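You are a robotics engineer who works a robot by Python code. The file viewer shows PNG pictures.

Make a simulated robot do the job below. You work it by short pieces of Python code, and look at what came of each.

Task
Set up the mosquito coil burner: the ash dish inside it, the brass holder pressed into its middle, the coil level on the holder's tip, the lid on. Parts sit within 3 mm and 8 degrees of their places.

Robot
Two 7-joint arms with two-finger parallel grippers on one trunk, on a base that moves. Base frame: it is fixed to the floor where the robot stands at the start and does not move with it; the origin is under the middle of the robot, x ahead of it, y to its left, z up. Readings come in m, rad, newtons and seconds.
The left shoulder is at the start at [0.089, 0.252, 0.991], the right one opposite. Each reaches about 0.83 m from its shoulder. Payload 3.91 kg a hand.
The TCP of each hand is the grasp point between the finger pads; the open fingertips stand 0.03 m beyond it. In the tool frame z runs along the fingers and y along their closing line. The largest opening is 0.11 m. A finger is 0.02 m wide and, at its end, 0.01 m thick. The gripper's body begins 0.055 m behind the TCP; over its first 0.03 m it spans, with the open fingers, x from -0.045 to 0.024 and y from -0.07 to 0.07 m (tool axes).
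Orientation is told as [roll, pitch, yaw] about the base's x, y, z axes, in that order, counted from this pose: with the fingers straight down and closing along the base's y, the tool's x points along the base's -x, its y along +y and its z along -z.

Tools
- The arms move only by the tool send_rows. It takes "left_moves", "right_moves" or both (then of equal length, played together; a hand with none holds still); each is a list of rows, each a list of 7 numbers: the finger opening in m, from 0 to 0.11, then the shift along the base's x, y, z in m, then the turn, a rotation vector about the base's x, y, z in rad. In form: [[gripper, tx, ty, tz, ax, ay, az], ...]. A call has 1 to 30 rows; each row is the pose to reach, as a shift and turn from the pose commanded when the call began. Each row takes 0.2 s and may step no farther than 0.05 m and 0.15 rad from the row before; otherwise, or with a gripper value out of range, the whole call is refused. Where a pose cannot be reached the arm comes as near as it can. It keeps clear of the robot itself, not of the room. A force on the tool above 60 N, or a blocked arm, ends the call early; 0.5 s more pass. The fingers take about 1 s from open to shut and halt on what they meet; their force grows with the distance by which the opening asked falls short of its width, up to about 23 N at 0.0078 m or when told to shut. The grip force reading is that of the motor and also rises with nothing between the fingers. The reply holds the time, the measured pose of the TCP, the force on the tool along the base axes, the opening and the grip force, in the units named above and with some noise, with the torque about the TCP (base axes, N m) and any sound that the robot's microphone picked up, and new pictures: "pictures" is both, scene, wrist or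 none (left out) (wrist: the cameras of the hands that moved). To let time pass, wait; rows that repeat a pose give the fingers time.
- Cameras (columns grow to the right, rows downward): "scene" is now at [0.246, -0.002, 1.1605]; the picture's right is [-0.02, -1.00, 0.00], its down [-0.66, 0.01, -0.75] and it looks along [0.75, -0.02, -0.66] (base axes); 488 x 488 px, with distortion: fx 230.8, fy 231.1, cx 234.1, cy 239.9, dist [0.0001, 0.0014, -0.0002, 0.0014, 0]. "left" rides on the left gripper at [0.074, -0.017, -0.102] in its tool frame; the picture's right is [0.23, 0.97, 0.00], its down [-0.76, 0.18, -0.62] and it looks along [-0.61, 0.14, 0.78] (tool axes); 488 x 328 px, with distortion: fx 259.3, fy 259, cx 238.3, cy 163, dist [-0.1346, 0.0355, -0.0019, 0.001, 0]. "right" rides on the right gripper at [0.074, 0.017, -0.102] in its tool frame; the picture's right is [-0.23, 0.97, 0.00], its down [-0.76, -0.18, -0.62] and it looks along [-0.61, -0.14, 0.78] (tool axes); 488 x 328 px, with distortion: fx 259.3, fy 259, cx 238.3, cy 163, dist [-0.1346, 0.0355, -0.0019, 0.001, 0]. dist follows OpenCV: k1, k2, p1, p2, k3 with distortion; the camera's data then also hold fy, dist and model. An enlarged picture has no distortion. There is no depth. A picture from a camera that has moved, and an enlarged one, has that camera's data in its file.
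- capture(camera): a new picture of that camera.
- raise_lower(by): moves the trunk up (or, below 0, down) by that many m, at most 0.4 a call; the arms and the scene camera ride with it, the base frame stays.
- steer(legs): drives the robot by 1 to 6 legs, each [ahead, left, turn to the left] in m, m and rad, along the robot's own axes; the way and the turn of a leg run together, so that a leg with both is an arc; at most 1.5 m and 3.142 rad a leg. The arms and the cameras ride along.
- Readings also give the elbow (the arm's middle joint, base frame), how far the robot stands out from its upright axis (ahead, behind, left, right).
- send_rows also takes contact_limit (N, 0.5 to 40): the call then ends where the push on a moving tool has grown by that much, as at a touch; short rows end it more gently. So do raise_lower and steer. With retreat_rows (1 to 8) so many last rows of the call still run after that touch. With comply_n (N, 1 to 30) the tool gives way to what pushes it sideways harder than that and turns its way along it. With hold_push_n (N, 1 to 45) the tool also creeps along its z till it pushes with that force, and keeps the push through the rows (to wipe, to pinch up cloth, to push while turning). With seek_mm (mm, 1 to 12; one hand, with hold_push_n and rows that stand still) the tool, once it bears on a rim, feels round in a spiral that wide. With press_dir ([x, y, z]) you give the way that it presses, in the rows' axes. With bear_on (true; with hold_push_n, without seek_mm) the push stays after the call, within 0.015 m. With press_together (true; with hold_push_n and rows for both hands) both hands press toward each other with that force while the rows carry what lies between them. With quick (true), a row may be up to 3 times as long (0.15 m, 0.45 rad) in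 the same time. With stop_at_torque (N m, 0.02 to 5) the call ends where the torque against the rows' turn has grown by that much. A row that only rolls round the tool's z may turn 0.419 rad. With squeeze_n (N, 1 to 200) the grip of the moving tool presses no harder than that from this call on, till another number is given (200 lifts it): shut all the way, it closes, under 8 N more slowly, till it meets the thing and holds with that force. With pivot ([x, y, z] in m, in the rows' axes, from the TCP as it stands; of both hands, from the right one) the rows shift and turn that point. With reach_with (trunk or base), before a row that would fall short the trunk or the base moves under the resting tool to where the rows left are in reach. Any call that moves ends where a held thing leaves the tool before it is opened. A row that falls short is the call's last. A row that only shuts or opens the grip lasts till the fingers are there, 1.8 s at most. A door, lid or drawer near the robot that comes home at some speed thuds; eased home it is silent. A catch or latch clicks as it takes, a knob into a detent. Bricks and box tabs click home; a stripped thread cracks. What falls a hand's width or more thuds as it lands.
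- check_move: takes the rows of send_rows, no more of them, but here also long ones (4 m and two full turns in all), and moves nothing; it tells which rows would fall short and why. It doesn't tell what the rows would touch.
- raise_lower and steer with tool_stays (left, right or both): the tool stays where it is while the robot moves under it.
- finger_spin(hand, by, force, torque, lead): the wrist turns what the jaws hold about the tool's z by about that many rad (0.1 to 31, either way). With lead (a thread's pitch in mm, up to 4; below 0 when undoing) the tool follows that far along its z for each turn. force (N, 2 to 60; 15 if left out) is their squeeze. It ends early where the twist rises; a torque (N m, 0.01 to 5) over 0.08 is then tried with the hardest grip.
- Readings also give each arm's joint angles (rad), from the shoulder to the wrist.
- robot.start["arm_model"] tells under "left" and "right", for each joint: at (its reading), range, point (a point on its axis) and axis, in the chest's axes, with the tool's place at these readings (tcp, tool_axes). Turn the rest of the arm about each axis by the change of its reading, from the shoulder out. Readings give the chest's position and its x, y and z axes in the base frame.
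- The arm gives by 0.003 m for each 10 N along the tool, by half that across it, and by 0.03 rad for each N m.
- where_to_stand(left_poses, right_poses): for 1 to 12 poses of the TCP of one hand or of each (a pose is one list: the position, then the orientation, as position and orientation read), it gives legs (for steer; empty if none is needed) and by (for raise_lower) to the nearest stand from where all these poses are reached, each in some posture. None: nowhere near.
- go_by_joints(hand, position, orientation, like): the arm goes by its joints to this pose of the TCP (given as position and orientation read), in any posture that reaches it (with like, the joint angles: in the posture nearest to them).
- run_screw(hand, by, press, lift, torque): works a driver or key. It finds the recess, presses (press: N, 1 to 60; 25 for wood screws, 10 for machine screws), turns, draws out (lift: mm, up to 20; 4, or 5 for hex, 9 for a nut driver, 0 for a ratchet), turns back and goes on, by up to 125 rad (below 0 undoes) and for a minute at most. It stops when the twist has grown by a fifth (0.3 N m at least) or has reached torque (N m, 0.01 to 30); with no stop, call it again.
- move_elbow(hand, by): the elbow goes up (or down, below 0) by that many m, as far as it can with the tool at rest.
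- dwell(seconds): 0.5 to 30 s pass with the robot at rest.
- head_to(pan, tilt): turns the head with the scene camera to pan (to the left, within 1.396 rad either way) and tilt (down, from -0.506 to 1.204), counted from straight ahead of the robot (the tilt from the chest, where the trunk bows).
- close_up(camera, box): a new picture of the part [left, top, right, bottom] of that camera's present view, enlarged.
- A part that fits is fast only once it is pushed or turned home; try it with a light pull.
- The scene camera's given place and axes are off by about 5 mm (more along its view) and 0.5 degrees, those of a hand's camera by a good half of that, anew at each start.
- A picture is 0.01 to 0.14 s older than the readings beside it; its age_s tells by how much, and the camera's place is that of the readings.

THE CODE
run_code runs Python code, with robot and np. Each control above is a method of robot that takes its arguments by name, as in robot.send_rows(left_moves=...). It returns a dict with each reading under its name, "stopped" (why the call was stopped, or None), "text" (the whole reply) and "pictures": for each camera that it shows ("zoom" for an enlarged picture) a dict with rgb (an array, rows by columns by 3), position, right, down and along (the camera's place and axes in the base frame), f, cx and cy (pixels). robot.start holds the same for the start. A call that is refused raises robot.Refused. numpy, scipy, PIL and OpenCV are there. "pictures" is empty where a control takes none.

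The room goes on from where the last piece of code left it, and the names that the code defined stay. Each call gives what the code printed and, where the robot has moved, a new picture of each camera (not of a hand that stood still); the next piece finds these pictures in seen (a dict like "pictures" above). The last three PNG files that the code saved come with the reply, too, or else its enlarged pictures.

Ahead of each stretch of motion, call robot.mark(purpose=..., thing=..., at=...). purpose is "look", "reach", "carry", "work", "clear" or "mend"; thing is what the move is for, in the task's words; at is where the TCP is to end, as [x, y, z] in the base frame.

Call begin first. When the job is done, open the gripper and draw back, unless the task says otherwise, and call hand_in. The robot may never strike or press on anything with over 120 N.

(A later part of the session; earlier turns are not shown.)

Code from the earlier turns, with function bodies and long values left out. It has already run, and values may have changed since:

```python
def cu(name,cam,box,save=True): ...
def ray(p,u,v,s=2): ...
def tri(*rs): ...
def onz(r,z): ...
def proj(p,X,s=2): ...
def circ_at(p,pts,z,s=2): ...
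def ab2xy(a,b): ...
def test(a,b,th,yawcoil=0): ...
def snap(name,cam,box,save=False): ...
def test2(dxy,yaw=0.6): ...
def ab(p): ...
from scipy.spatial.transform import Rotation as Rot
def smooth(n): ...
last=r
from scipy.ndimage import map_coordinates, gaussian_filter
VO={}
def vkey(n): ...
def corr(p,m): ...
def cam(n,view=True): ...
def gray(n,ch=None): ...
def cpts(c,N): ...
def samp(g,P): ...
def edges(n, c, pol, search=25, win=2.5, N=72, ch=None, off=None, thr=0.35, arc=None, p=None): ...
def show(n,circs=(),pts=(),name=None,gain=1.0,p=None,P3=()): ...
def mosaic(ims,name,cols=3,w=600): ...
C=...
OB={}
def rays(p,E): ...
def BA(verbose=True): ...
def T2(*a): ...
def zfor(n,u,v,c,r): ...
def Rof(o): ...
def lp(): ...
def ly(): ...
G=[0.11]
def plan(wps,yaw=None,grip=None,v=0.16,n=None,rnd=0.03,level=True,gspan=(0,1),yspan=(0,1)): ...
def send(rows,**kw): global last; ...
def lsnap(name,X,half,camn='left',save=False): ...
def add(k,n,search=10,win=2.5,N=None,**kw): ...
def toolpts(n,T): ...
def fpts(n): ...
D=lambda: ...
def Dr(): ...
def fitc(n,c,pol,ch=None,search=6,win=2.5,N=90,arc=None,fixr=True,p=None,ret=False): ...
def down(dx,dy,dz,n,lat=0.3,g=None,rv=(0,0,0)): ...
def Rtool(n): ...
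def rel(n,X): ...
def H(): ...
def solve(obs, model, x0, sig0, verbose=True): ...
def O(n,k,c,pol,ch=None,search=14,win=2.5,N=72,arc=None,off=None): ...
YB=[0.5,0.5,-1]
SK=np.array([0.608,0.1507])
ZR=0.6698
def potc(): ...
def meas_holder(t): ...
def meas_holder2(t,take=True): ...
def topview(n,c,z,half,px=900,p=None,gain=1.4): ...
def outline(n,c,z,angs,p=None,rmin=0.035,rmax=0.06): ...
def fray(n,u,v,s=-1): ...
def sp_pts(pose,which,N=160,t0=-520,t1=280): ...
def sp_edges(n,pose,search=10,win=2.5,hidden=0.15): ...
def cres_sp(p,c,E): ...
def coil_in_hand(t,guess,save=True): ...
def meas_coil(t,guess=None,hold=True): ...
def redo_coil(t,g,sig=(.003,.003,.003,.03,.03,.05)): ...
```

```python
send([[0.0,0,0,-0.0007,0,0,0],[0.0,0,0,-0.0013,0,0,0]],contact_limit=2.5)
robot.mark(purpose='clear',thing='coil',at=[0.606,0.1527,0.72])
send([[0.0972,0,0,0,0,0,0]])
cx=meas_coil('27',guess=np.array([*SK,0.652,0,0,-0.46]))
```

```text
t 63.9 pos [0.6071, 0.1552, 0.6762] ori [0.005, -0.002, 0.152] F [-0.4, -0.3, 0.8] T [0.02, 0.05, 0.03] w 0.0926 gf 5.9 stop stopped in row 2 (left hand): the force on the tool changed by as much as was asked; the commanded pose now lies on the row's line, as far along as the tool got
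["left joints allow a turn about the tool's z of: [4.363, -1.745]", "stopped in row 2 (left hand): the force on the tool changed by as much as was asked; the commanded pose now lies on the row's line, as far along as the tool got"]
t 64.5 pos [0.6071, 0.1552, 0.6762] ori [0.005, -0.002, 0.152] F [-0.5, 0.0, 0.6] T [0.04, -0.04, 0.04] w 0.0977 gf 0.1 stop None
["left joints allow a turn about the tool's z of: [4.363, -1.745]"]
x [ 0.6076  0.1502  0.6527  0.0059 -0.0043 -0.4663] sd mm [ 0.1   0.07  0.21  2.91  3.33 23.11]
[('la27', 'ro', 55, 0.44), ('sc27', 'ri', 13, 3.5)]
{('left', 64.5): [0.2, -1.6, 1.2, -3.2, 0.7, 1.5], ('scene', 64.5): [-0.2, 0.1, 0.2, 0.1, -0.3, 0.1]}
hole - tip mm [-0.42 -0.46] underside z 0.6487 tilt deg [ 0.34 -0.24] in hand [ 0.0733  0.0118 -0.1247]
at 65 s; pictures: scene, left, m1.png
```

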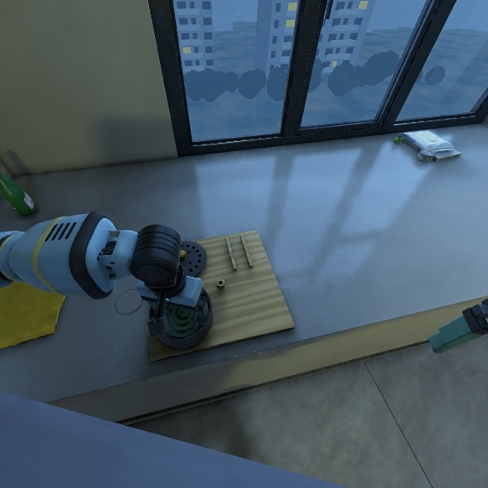

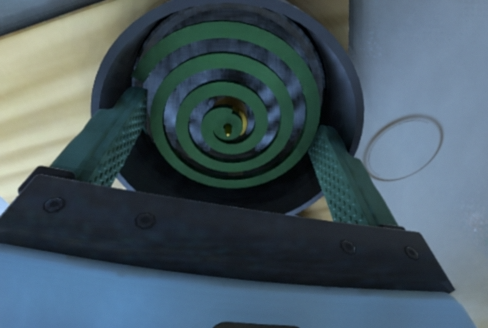

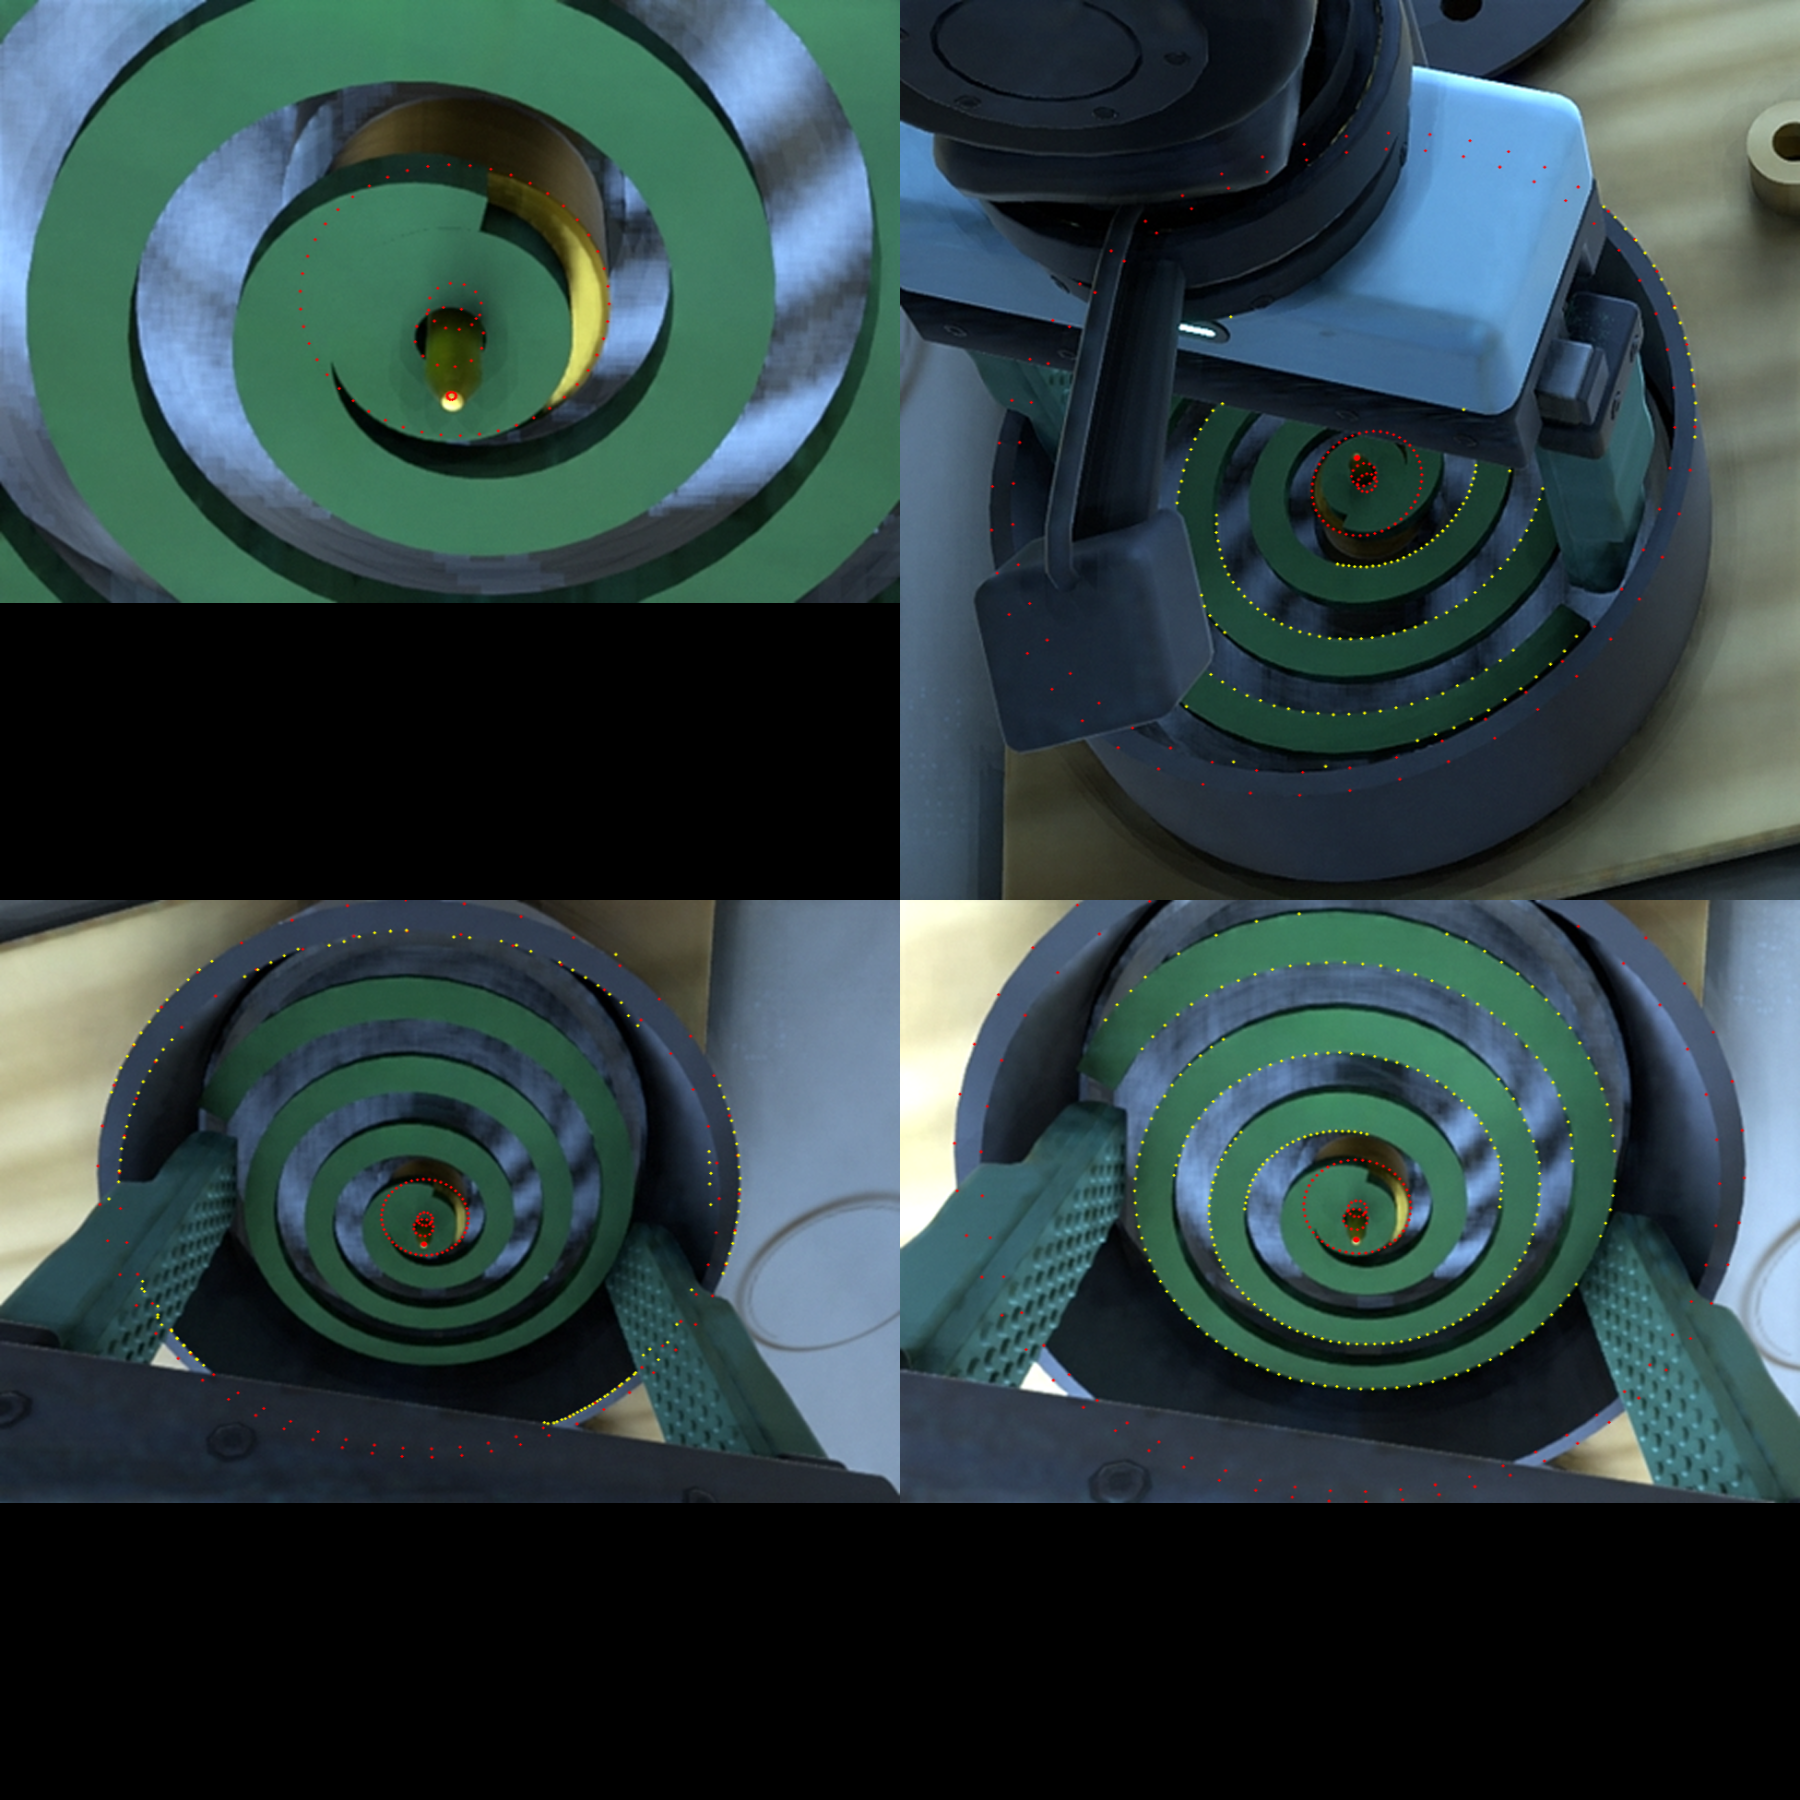

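```python
P=np.array([C['lh%d'%i][:2] for i in range(5)]); A=np.c_[2*P,np.ones(5)]; c=np.linalg.lstsq(A,(P**2).sum(1),rcond=None)[0]; LC=c[:2]; print(LC,np.sqrt(c[2]+c[0]**2+c[1]**2),[C['lh%d'%i][2] for i in range(5)])
BA(False)
ob=[]
lo=[*LC,0.6225,0.068]; kt=[*LC,0.646,0.012]; kb=[*LC,0.638,0.012]
for n,az in [('l3_lid',195),('s3_lid',221),('l4_lid',245),('s_lid',205),('l1_lid',190)]:
    ob.append(O(n,'lo',lo,0,[-1,0,1],arc=(az-180-80,az-180+80),search=4,win=3,N=90))
    ob.append(O(n,'kt',kt,-1,YB,arc=(az-180-70,az-180+70),search=8,win=3,N=48))
    ob.append(O(n,'kb',kb,-1,YB,arc=(az-70,az+70),search=8,win=3,N=48))
    for i in range(5):
        if ('lh%d'%i,n) in OB: ob.append((n,'lh%d'%i,OB[('lh%d'%i,n)]))
mod=lambda x:{**C,'lo':[*LC,x[0],x[1]],'kt':[*LC,x[2],x[4]],'kb':[*LC,x[3],x[4]]}
xl=solve(ob,mod,np.array([0.6225,0.068,0.646,0.638,0.012]),np.array([.003,.003,.005,.005,.002]))
cs=mod(xl)
mosaic([show(n,circs=[cs['lo'],cs['kt'],cs['kb']],pts=[E for m,k,E in ob if m==n and k[1]!='h'],gain=1.4) for n in ['l3_lid','s3_lid','l4_lid','s_lid']],'m1',cols=2,w=900)
```

```text
[0.7571 0.2377] 0.027052414721162286 [np.float64(0.6243249128420126), np.float64(0.6242672929262275), np.float64(0.6242400879289616), np.float64(0.6242929112237526), np.float64(0.624316202663012)]
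x [0.6223 0.0678 0.6484 0.6358 0.0109] sd mm [0.15 0.12 0.09 0.09 0.06]
[('l3_lid', 'lo', 36, 0.43), ('l3_lid', 'kt', 19, 0.66), ('l3_lid', 'kb', 18, 5.58), ('s3_lid', 'lo', 30, 0.69), ('s3_lid', 'kt', 18, 0.81), ('l4_lid', 'lo', 22, 0.65), ('l4_lid', 'kt', 19, 2.44), ('l4_lid', 'kb', 19, 2.06), ('l4_lid', 'lh1', 16, 0.45), ('s_lid', 'kt', 19, 0.51), ('s_lid', 'kb', 16, 0.89)]
{('left', 5.8): [0.4, -0.9, -1.3, -2.7, 0.2, 0.1], ('left', 19.6): [0.5, -0.4, -1.3, -0.5, -1.9, -0.8], ('left', 21.8): [2.6, 0.0, 0.5, -0.3, -3.9, 1.5], ('scene', 0.0): [-0.0, -0.1, -0.0, 0.1, 0.1, 0.0], ('scene', 19.6): [-0.0, -0.0, -0.0, -0.1, 0.2, -0.1]}
at 65 s; pictures: m1.png
```

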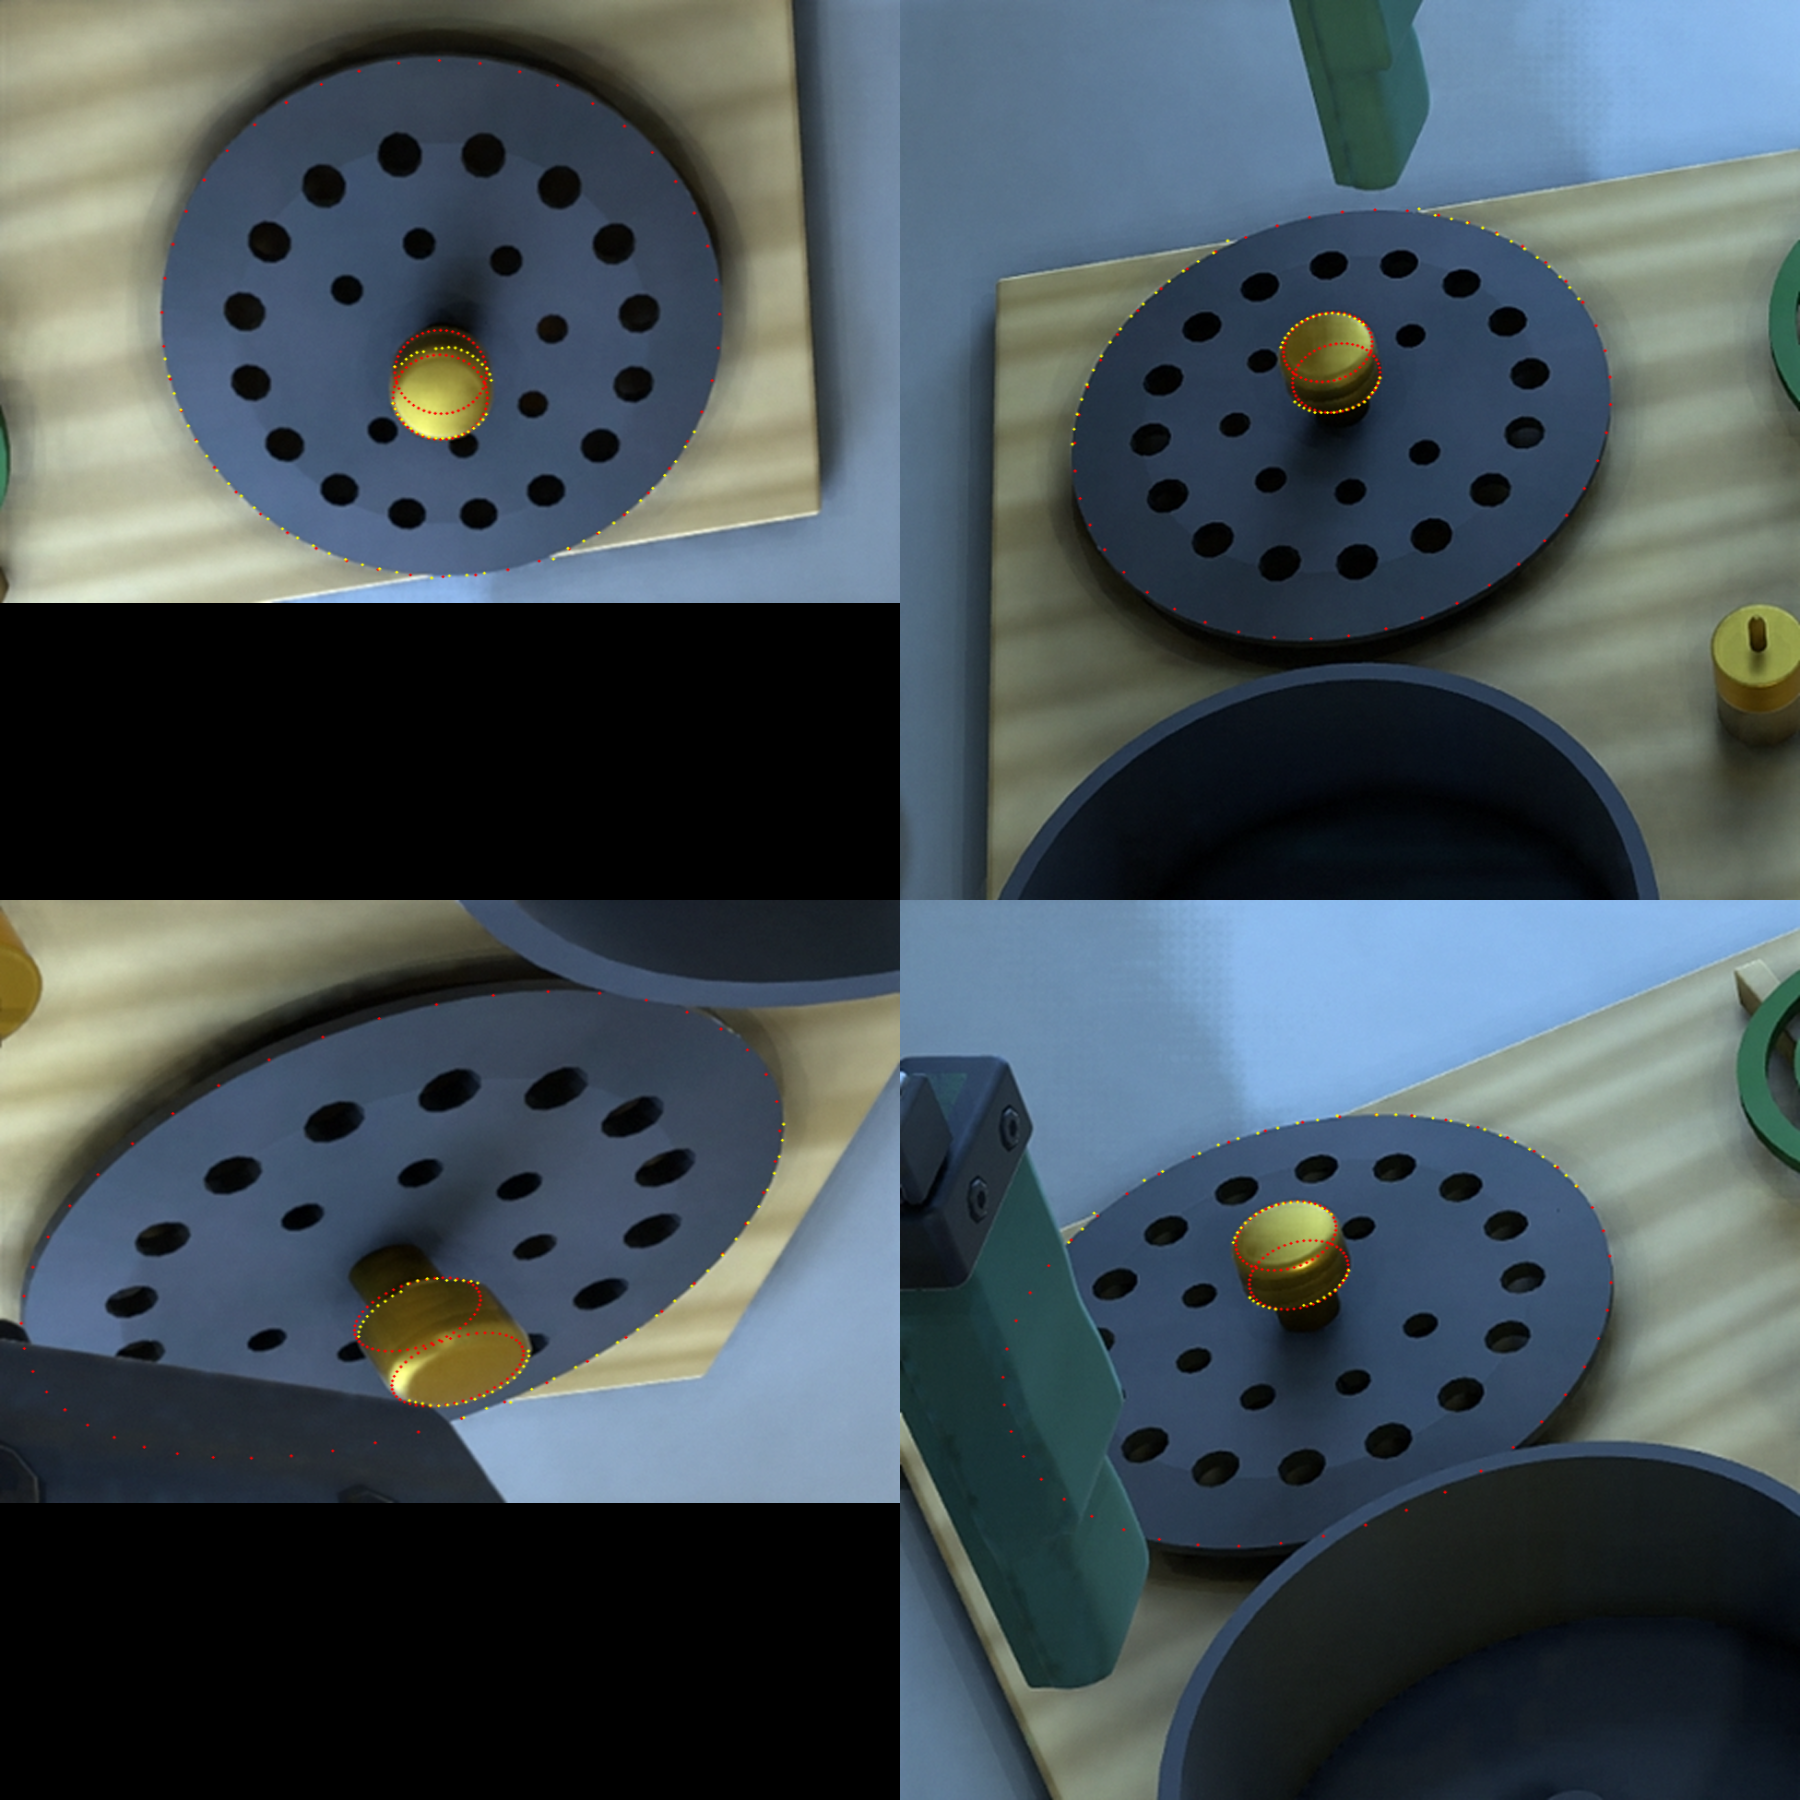

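```python
p=lp()
first=[[G[0],0,0,z,0,0,0] for z in (0.002,0.005,0.009,0.015,0.023,0.034)]
tgt=np.array([LC[0]+0.0003,LC[1]+0.0005,0.693])
keep=dict(last); last=dict(last); last['left_position']=list(p+np.array([0,0,0.034]))
rest=plan([[p[0],p[1],0.74],[tgt[0],tgt[1],0.74],tgt],v=0.11,rnd=0.03,yaw=0.15,grip=0.045,gspan=(0.15,0.8),yspan=(0.1,0.9)); last=keep
rows=first+[[q[0],q[1],q[2],q[3]+0.034,*q[4:]] for q in rest]
print(robot.check_move(left_moves=rows)['text'])
robot.mark(purpose='reach',thing='lid',at=[LC[0],LC[1],0.662])
send(rows)
lsnap('s28',[*SK,0.655],40,'scene'); lsnap('l28',[*LC,0.63],130); lsnap('l28k',[*LC,0.64],55)
E=sp_edges('s28',[*SK,0.6525,0,0,-0.466],search=5); c=potc()
ob=[('s28','sp',E[i::4]) for i in range(4)]+[O('s28','ri',c['ri'],0,search=2,N=120),O('s28','ro',c['ro'],1,arc=(-70,130),search=2,N=120)]
x=solve(ob,lambda x:{**c,'sp':{'pose':x}},np.array([*SK,0.6525,0,0,-0.466]),np.array([.0006,.0006,.005,.1,.1,.2])); print('coil',x,np.degrees(x[3:5]))
show('s28',name='a',gain=1.5); show('l28',[cs['lo'],cs['kt'],cs['kb']],name='b',gain=1.3)
```

```text
every row is in reach
t 68.4 pos [0.7554, 0.2374, 0.6918] ori [0.002, 0.001, 0.147] F [0.4, 0.0, 0.6] T [0.01, 0.01, -0.01] w 0.0648 gf 0.1 stop None
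["left joints allow a turn about the tool's z of: [3.665, -2.269]"]
x [ 0.6078  0.1504  0.652   0.0036 -0.0007 -0.4817] sd mm [ 0.28  0.33  0.86  3.11  3.39 31.18]
[]
{('scene', 68.4): [0.1, -0.1, 0.2, 0.3, 0.3, -0.0]}
coil [ 0.6078  0.1504  0.652   0.0036 -0.0007 -0.4817] [ 0.2087 -0.0378]
at 69 s; pictures: scene, left, a.png, b.png
```

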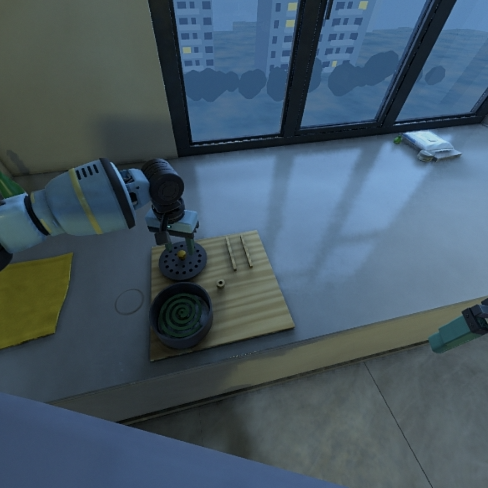

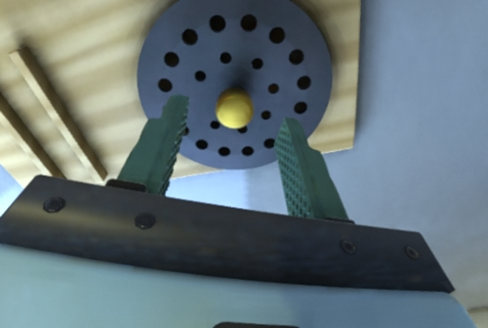

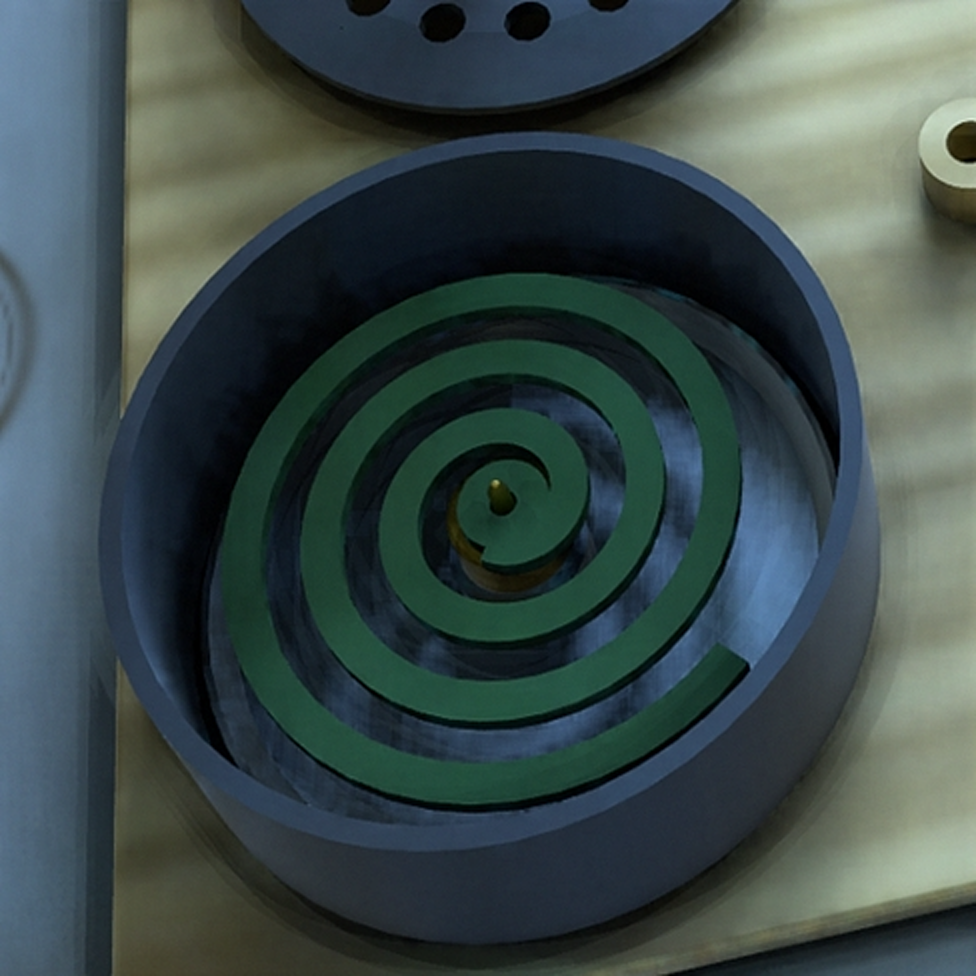

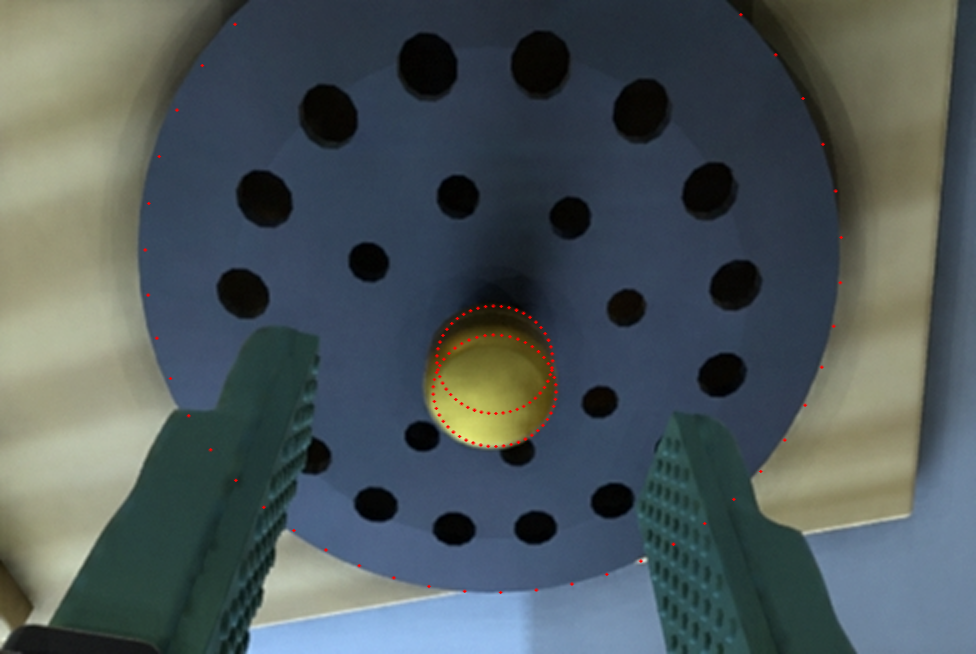

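```python
def lid_rel(n):
    VO.pop(vkey(n),None)
    ob=[O(n,'lh%d'%i,C['lh%d'%i],1,search=10,N=20) for i in range(5)]+[O(n,'lo',cs['lo'],0,search=6,N=120)]
    ob=[o for o in ob if len(o[2])>8]
    solve(ob,lambda x:cs,np.zeros(1),np.ones(1))
    v=Rtool(n).T@(np.array([*LC,0.642])-cam(n)['position']); print('knob in hand',v); return v
v=lid_rel('l28')
d=Rot.from_euler('z',ly()).apply([v[0]-0.0725,v[1]-0.0153,0]); dz=v[2]+0.1313-0.011; print(d,dz)
send(down(float(d[0])*0.8,float(d[1])*0.8,float(dz),4,lat=0.6,g=0.038),squeeze_n=200)
lsnap('l29',[*LC,0.63],150); v=lid_rel('l29')
show('l29',[cs['lo'],cs['kt'],cs['kb']],name='b',gain=1.3)
```

```text
x [0.] sd mm [1000.]
[('l28', 'lo', 79, 0.68)]
{('left', 68.4): [0.9, -1.5, -0.3, -5.6, 1.2, 0.6]}
knob in hand [ 0.0744  0.0157 -0.1506]
[0.0018 0.0007 0.    ] -0.0303478421304141
t 70.5 pos [0.7577, 0.2372, 0.6617] ori [0.002, 0.001, 0.147] F [-1.0, 0.2, 0.2] T [-0.02, -0.04, -0.03] w 0.0377 gf 0.1 stop None
["left joints allow a turn about the tool's z of: [3.665, -2.269]"]
x [0.] sd mm [1000.]
[('l29', 'lh3', 16, 5.55), ('l29', 'lo', 61, 0.32)]
{('left', 70.5): [-0.7, -0.9, 0.3, -4.7, -1.6, -0.8]}
knob in hand [ 0.0727  0.0156 -0.1205]
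at 71 s; pictures: scene, left, b.png
```

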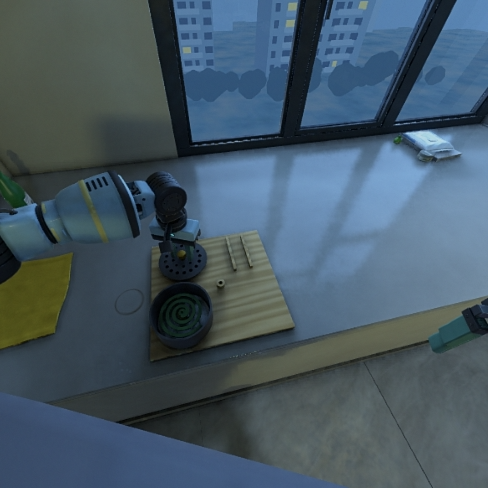

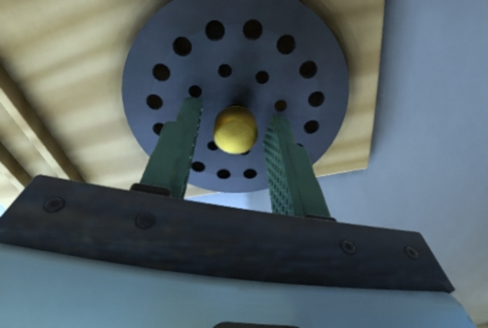

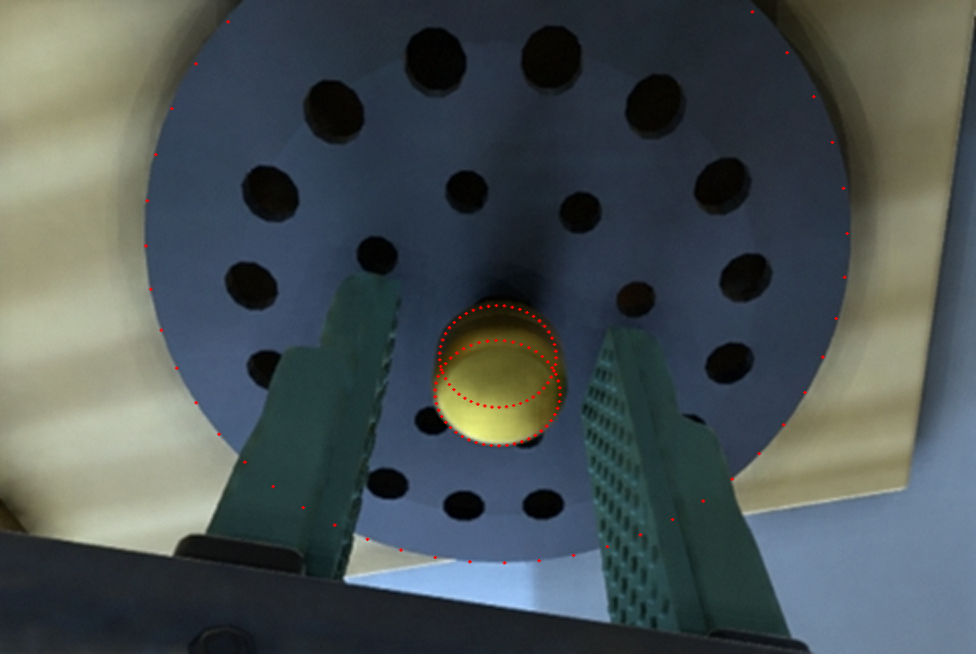

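```python
r=send([[0.0,0,0,0,0,0,0]])
assert 0.018<r['left_gripper_width']<0.028
p=lp(); tgt=[0.6072,0.1515,0.7255]
rows=plan([[p[0],p[1],0.752],[tgt[0],tgt[1],0.752],tgt],v=0.085,rnd=0.026,level=False)
robot.mark(purpose='carry',thing='lid',at=[0.608,0.1517,0.712])
send(rows)
LH=[np.array(C['lh%d'%i][:2])-LC for i in range(5)]
def lidc(x):
    R=Rot.from_euler('z',x[3]).as_matrix()[:2,:2]
    d={'lo':[x[0],x[1],x[2],0.0679]}
    for i in range(5): d['lh%d'%i]=[*(x[:2]+R@LH[i]),x[2]+0.0019,0.00375]
    return {**potc(),**d}
def meas_lid(t,g=None,hand=True):
    p=lp(); g=np.array([p[0]-0.0003,p[1]-0.0005,p[2]-0.0392,0]) if g is None else g
    L,S='ll'+t,'sl'+t; snap(L,'left',[60,0,420,242]); lsnap(S,[*SK,0.668],44,'scene'); c=lidc(g)
    ob=[O(L,'lh%d'%i,c['lh%d'%i],1,search=6,N=20) for i in (0,1,2,4)]+[O(S,'lh%d'%i,c['lh%d'%i],1,search=7,N=20) for i in (0,1,4)]
    ob=[o for o in ob if len(o[2])>12]
    x=solve(ob,lidc,g,np.array([.003,.003,.002,.02])); c=lidc(x)
    print('lid - burner mm',np.round((x[:2]-SK)*1000,2),'top edge over rim',round((x[2]-ZR)*1000,1))
    mosaic([show(n,circs=[c['lo'],c['ri'],c['ro']],pts=[E for m,k,E in ob if m==n],gain=1.7) for n in (L,S)],'m1',cols=2,w=950)
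    return x
xl=meas_lid('30')
```

```text
t 71.1 pos [0.7577, 0.2373, 0.6617] ori [0.003, 0.001, 0.147] F [-0.5, 0.5, -0.5] T [0.02, -0.02, 0.02] w 0.0232 gf 23.1 stop None
["left joints allow a turn about the tool's z of: [3.665, -2.269]"]
t 74.9 pos [0.6083, 0.1536, 0.7259] ori [0.002, 0.001, 0.147] F [0.0, 0.4, -4.3] T [0.01, -0.02, 0.01] w 0.0235 gf 22.9 stop None
["left joints allow a turn about the tool's z of: [4.363, -1.745]"]
x [ 0.6063  0.1526  0.6882 -0.0007] sd mm [0.44 0.45 0.67 2.18]
[]
{('left', 74.9): [-0.9, -0.4, -0.0, -0.0, -0.6, 0.7], ('scene', 74.9): [-0.1, -0.0, 0.0, 0.0, -0.1, 0.1]}
lid - burner mm [-1.71  1.91] top edge over rim 18.4
at 75 s; pictures: scene, left, m1.png
```

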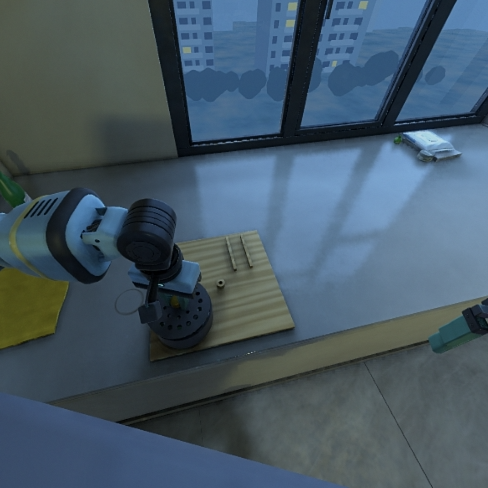

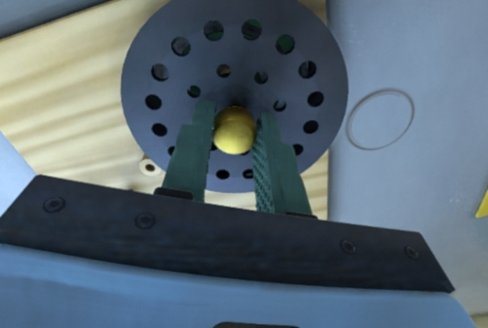

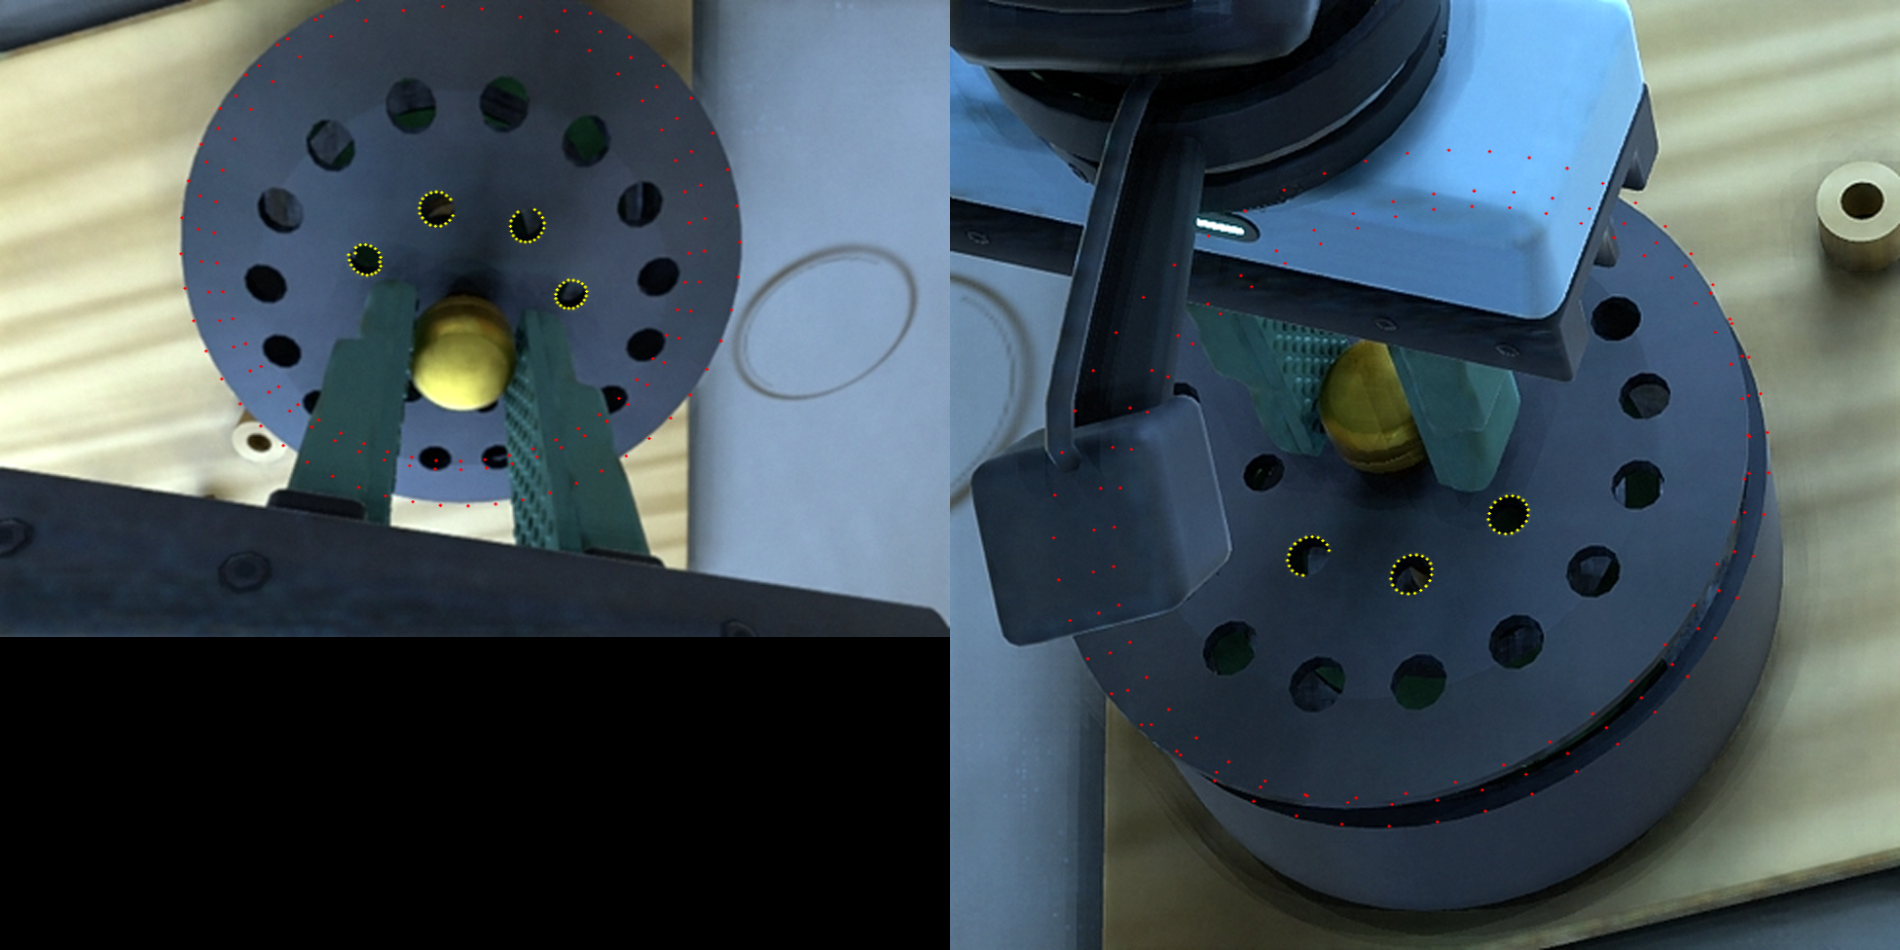

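```python
# landmarks from earlier views whose poses were fitted on the rim
st=[0.7222,0.1061,0.6285,0.0047]; X=onz(ray(cam('la23'),828*976/900,(1243-900)*976/900),0.603); print(X)
lsnap('s_ring',X,40,'scene'); snap('l_ring','left',[325,70,445,151]); lsnap('l_stand',st,40); lsnap('s_stand',st,40,'scene')
pts=np.array([(722,1255),(760,1185),(850,1153),(897,1195),(860,1262),(780,1301)],float); pts[:,1]-=900; pts*=976/900
cc,rr,_=circ_at(cam('la23'),pts,0.603); ring=[*cc,0.603,rr]; print(ring)
def ridge(n,c,N=60,win=7):
    p=cam(n); g=gaussian_filter(gray(n),0.8); U=proj(p,cpts(c,N)[0],1); T=np.roll(U,-1,0)-np.roll(U,1,0); Nn=np.c_[T[:,1],-T[:,0]]; Nn/=np.linalg.norm(Nn,axis=1)[:,None]
    s=np.arange(-win,win+.01,0.1); V=samp(g,U[:,None]+s[None,:,None]*Nn[:,None]); V=gaussian_filter(V,[0,6],mode='nearest'); k=V.argmin(1); H_,W_=g.shape
    ok=(k>3)&(k<len(s)-4)&(U[:,0]>8)&(U[:,0]<W_-8)&(U[:,1]>8)&(U[:,1]<H_-8)&(np.median(V,1)-V.min(1)>2)
    return (n,'ring',(U+s[k][:,None]*Nn)[ok])
c=potc()
ob=[ridge('s_ring',ring),O('s_stand','st',st,1,search=4,N=24),O('sl30','ro',c['ro'],0,arc=(200,330),search=1,N=120)]
for n in ['la15','l7_all','la23']:
    ob+=[ridge(n,ring),O(n,'ro',c['ro'],1,arc=(80,280),search=5,N=120)]
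ob+=[O('la15','st',st,1,search=4,N=24),O('la23','st',st,1,search=4,N=24),O('la15','si',c['si'],1,search=3,N=24),O('la15','ri',c['ri'],1,arc=(60,320),search=3,N=120)]
x=solve(ob,lambda x:{**c,'ring':x[:4],'st':x[4:]},np.r_[ring,st],np.array([.005,.005,.005,.002,.0005,.0005,.001,.0003])); ring=list(x[:4]); st=list(x[4:])
# lid model from its holes
hl=np.array([0.7571,0.2377,0.6243,0.0270,0.0465,0,0,0.00375,0.0050])
p=cam('l29'); Q=np.array([onz(ray(p,*q),0.6243)[:2]-LC for q in [(436,62),(551,59),(655,105),(334,111)]]); print(np.hypot(*Q.T),np.degrees(np.arctan2(Q[:,1],Q[:,0]))%22.5, np.degrees(np.arctan2(*np.array(LH).T[::-1]))%45)
hl[4]=np.hypot(*Q.T).mean(); hl[6]=np.mean(np.arctan2(Q[:,1],Q[:,0])%(np.pi/8)); hl[5]=np.mean(np.arctan2(*np.array(LH).T[::-1])%(np.pi/4))
def holes(h,pose):
    R=Rot.from_euler('ZYX',[pose[5],pose[4],pose[3]]).as_matrix(); d={}
    for i in range(8): a=h[5]+i*np.pi/4; d['a%d'%i]=[*(pose[:3]+R@np.array([h[3]*np.cos(a),h[3]*np.sin(a),0])),h[7]]
    for i in range(16): a=h[6]+i*np.pi/8; d['b%d'%i]=[*(pose[:3]+R@np.array([h[4]*np.cos(a),h[4]*np.sin(a),0])),h[8]]
    return d
def hole_obs(n,d,search=3,minn=15):
    out=[]
    for k,cx_ in d.items():
        o=O(n,k,cx_,1,search=search,N=16,win=2)
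        if len(o[2])>=minn:
            _,r_,e=circ_at(cam(n),o[2],cx_[2],1)
            if abs(r_-cx_[3])<0.0004 and np.std(e)<0.00018: out.append(o)
    print(n,len(out),'holes'); return out
d=holes(hl,np.r_[hl[:3],0,0,0]); ob=sum([hole_obs(n,d,4) for n in ['l29','l28','s3_lid','s_lid','l3_lid']],[])
hl=solve(ob,lambda h:holes(h,np.r_[h[:3],0,0,0]),hl,np.array([.001,.001,.001,.001,.001,.05,.05,.0005,.0005]))
```

```text
[0.5999 0.3233 0.603 ]
[np.float64(0.5994922108452646), np.float64(0.31086325024972217), 0.603, np.float64(0.03410984840700402)]
x [0.5999 0.3076 0.6056 0.0342 0.7217 0.106  0.6289 0.0049] sd mm [0.27 0.61 0.88 0.09 0.22 0.12 0.32 0.05]
[('s_stand', 'st', 24, 0.37)]
{('left', 27.1): [0.1, -0.2, 0.3, -0.9, 0.7, 1.5], ('left', 40.8): [-1.3, -0.8, 0.2, -1.5, 1.1, -1.6], ('left', 59.0): [0.2, -0.4, 0.1, -3.1, 0.9, 0.4], ('scene', 74.9): [0.1, -0.2, 0.1, 0.3, 0.3, 0.0]}
[0.0486 0.0489 0.049  0.0485] [10.3347 11.0776 11.4741 10.1724] [32.6823 34.0148 35.1303 35.5837 31.8278]
l29 15 holes
l28 18 holes
s3_lid 22 holes
s_lid 20 holes
l3_lid 22 holes
x [0.757  0.2382 0.6244 0.0271 0.0481 0.5871 0.1945 0.0038 0.0049] sd mm [0.42 0.35 0.49 0.03 0.05 0.69 0.51 0.01 0.01]
[('l29', 'b0', 16, 0.32), ('l29', 'b15', 16, 0.43), ('s3_lid', 'b8', 16, 0.31), ('s_lid', 'b9', 16, 0.36), ('s_lid', 'b10', 16, 0.32)]
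{('left', 19.6): [-0.3, -1.1, -0.5, -3.3, 0.4, -0.2], ('left', 68.4): [0.8, -1.1, 0.1, -6.3, 2.8, 1.6], ('left', 70.5): [-0.9, -0.3, 0.6, -4.5, 0.7, 0.5], ('scene', 0.0): [-0.1, -0.1, 0.0, 0.3, -0.3, 0.2], ('scene', 19.6): [0.1, -0.1, -0.0, 0.4, 0.0, 0.2]}
at 75 s; pictures: 304_zoom.png, 306_zoom.png, 308_zoom.png
```

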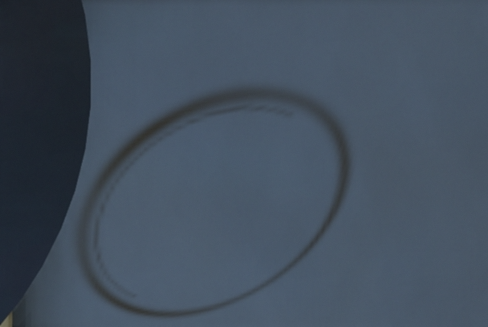

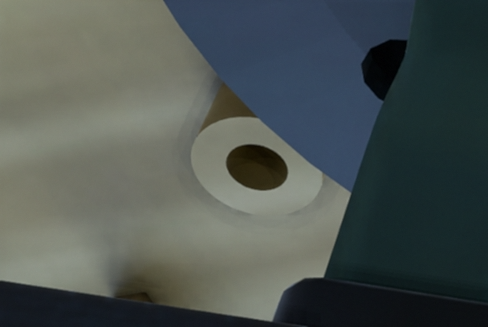

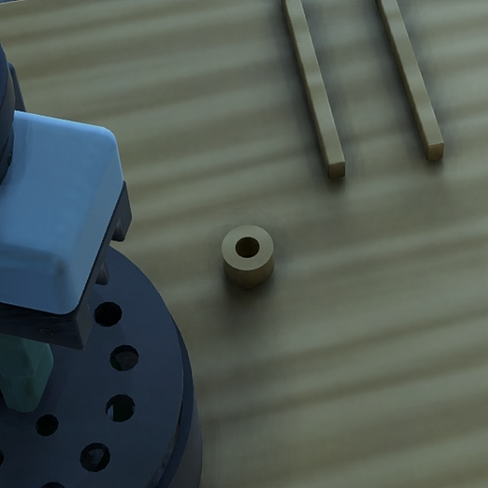

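```python
def meas_lid2(t,take=True,g=None):
    p=lp(); L,S='ll'+t,'sl'+t
    if take: snap(L,'left',[60,0,420,242]); lsnap(S,[*SK,0.668],44,'scene')
    snap(L+'r','left',[325,70,445,151]); lsnap(L+'s',st,40); lsnap(S+'r',ring,40,'scene')
    g=np.array([p[0]-0.001,p[1]-0.0008,p[2]-0.037,0,0,0]) if g is None else g
    d=holes(hl,g); c=potc()
    ob=hole_obs(L,d,5,13)+hole_obs(S,d,5,13)+[ridge(L+'r',ring,win=14),ridge(S+'r',ring),O(S,'st',st,1,search=3,N=24),O(L+'s','st',st,1,search=16,N=24),O(S,'ro',c['ro'],0,arc=(200,330),search=1,N=120)]
    ob=[o for o in ob if len(o[2])>5]
    x=solve(ob,lambda x:{**c,'ring':ring,'st':st,**holes(hl,x)},g,np.array([.003,.003,.002,.03,.03,.02]))
    print('lid - burner mm',np.round((x[:2]-SK)*1000,2),'top over rim',round((x[2]-ZR)*1000,1),'tilt deg',np.round(np.degrees(x[3:5]),2))
    mosaic([show(n,circs=[c['ro'],ring,st],pts=[E for m,k,E in ob if m==n],gain=1.5) for n in (L,S,L+'r',L+'s')],'m1',cols=2,w=800)
    return x
xl=meas_lid2('30',False)
```

```text
ll30 15 holes
sl30 11 holes
x [ 0.6061  0.1527  0.6888 -0.0034  0.0026 -0.0006] sd mm [0.06 0.05 0.1  1.48 1.53 0.61]
[('ll30', 'b0', 16, 0.44), ('ll30', 'b13', 16, 0.31), ('sl30', 'b7', 14, 0.37), ('sl30', 'b8', 16, 0.35), ('sl30', 'b9', 16, 0.34), ('sl30', 'b10', 16, 0.39), ('sl30', 'b11', 16, 0.32), ('sl30', 'st', 24, 0.35), ('ll30s', 'st', 24, 1.32)]
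{('left', 74.9): [-1.1, -0.7, 1.1, -0.8, 0.5, -0.7], ('scene', 74.9): [0.1, -0.2, 0.1, 0.1, 0.4, 0.1]}
lid - burner mm [-1.86  2.05] top over rim 19.0 tilt deg [-0.2   0.15]
at 75 s; pictures: m1.png
```

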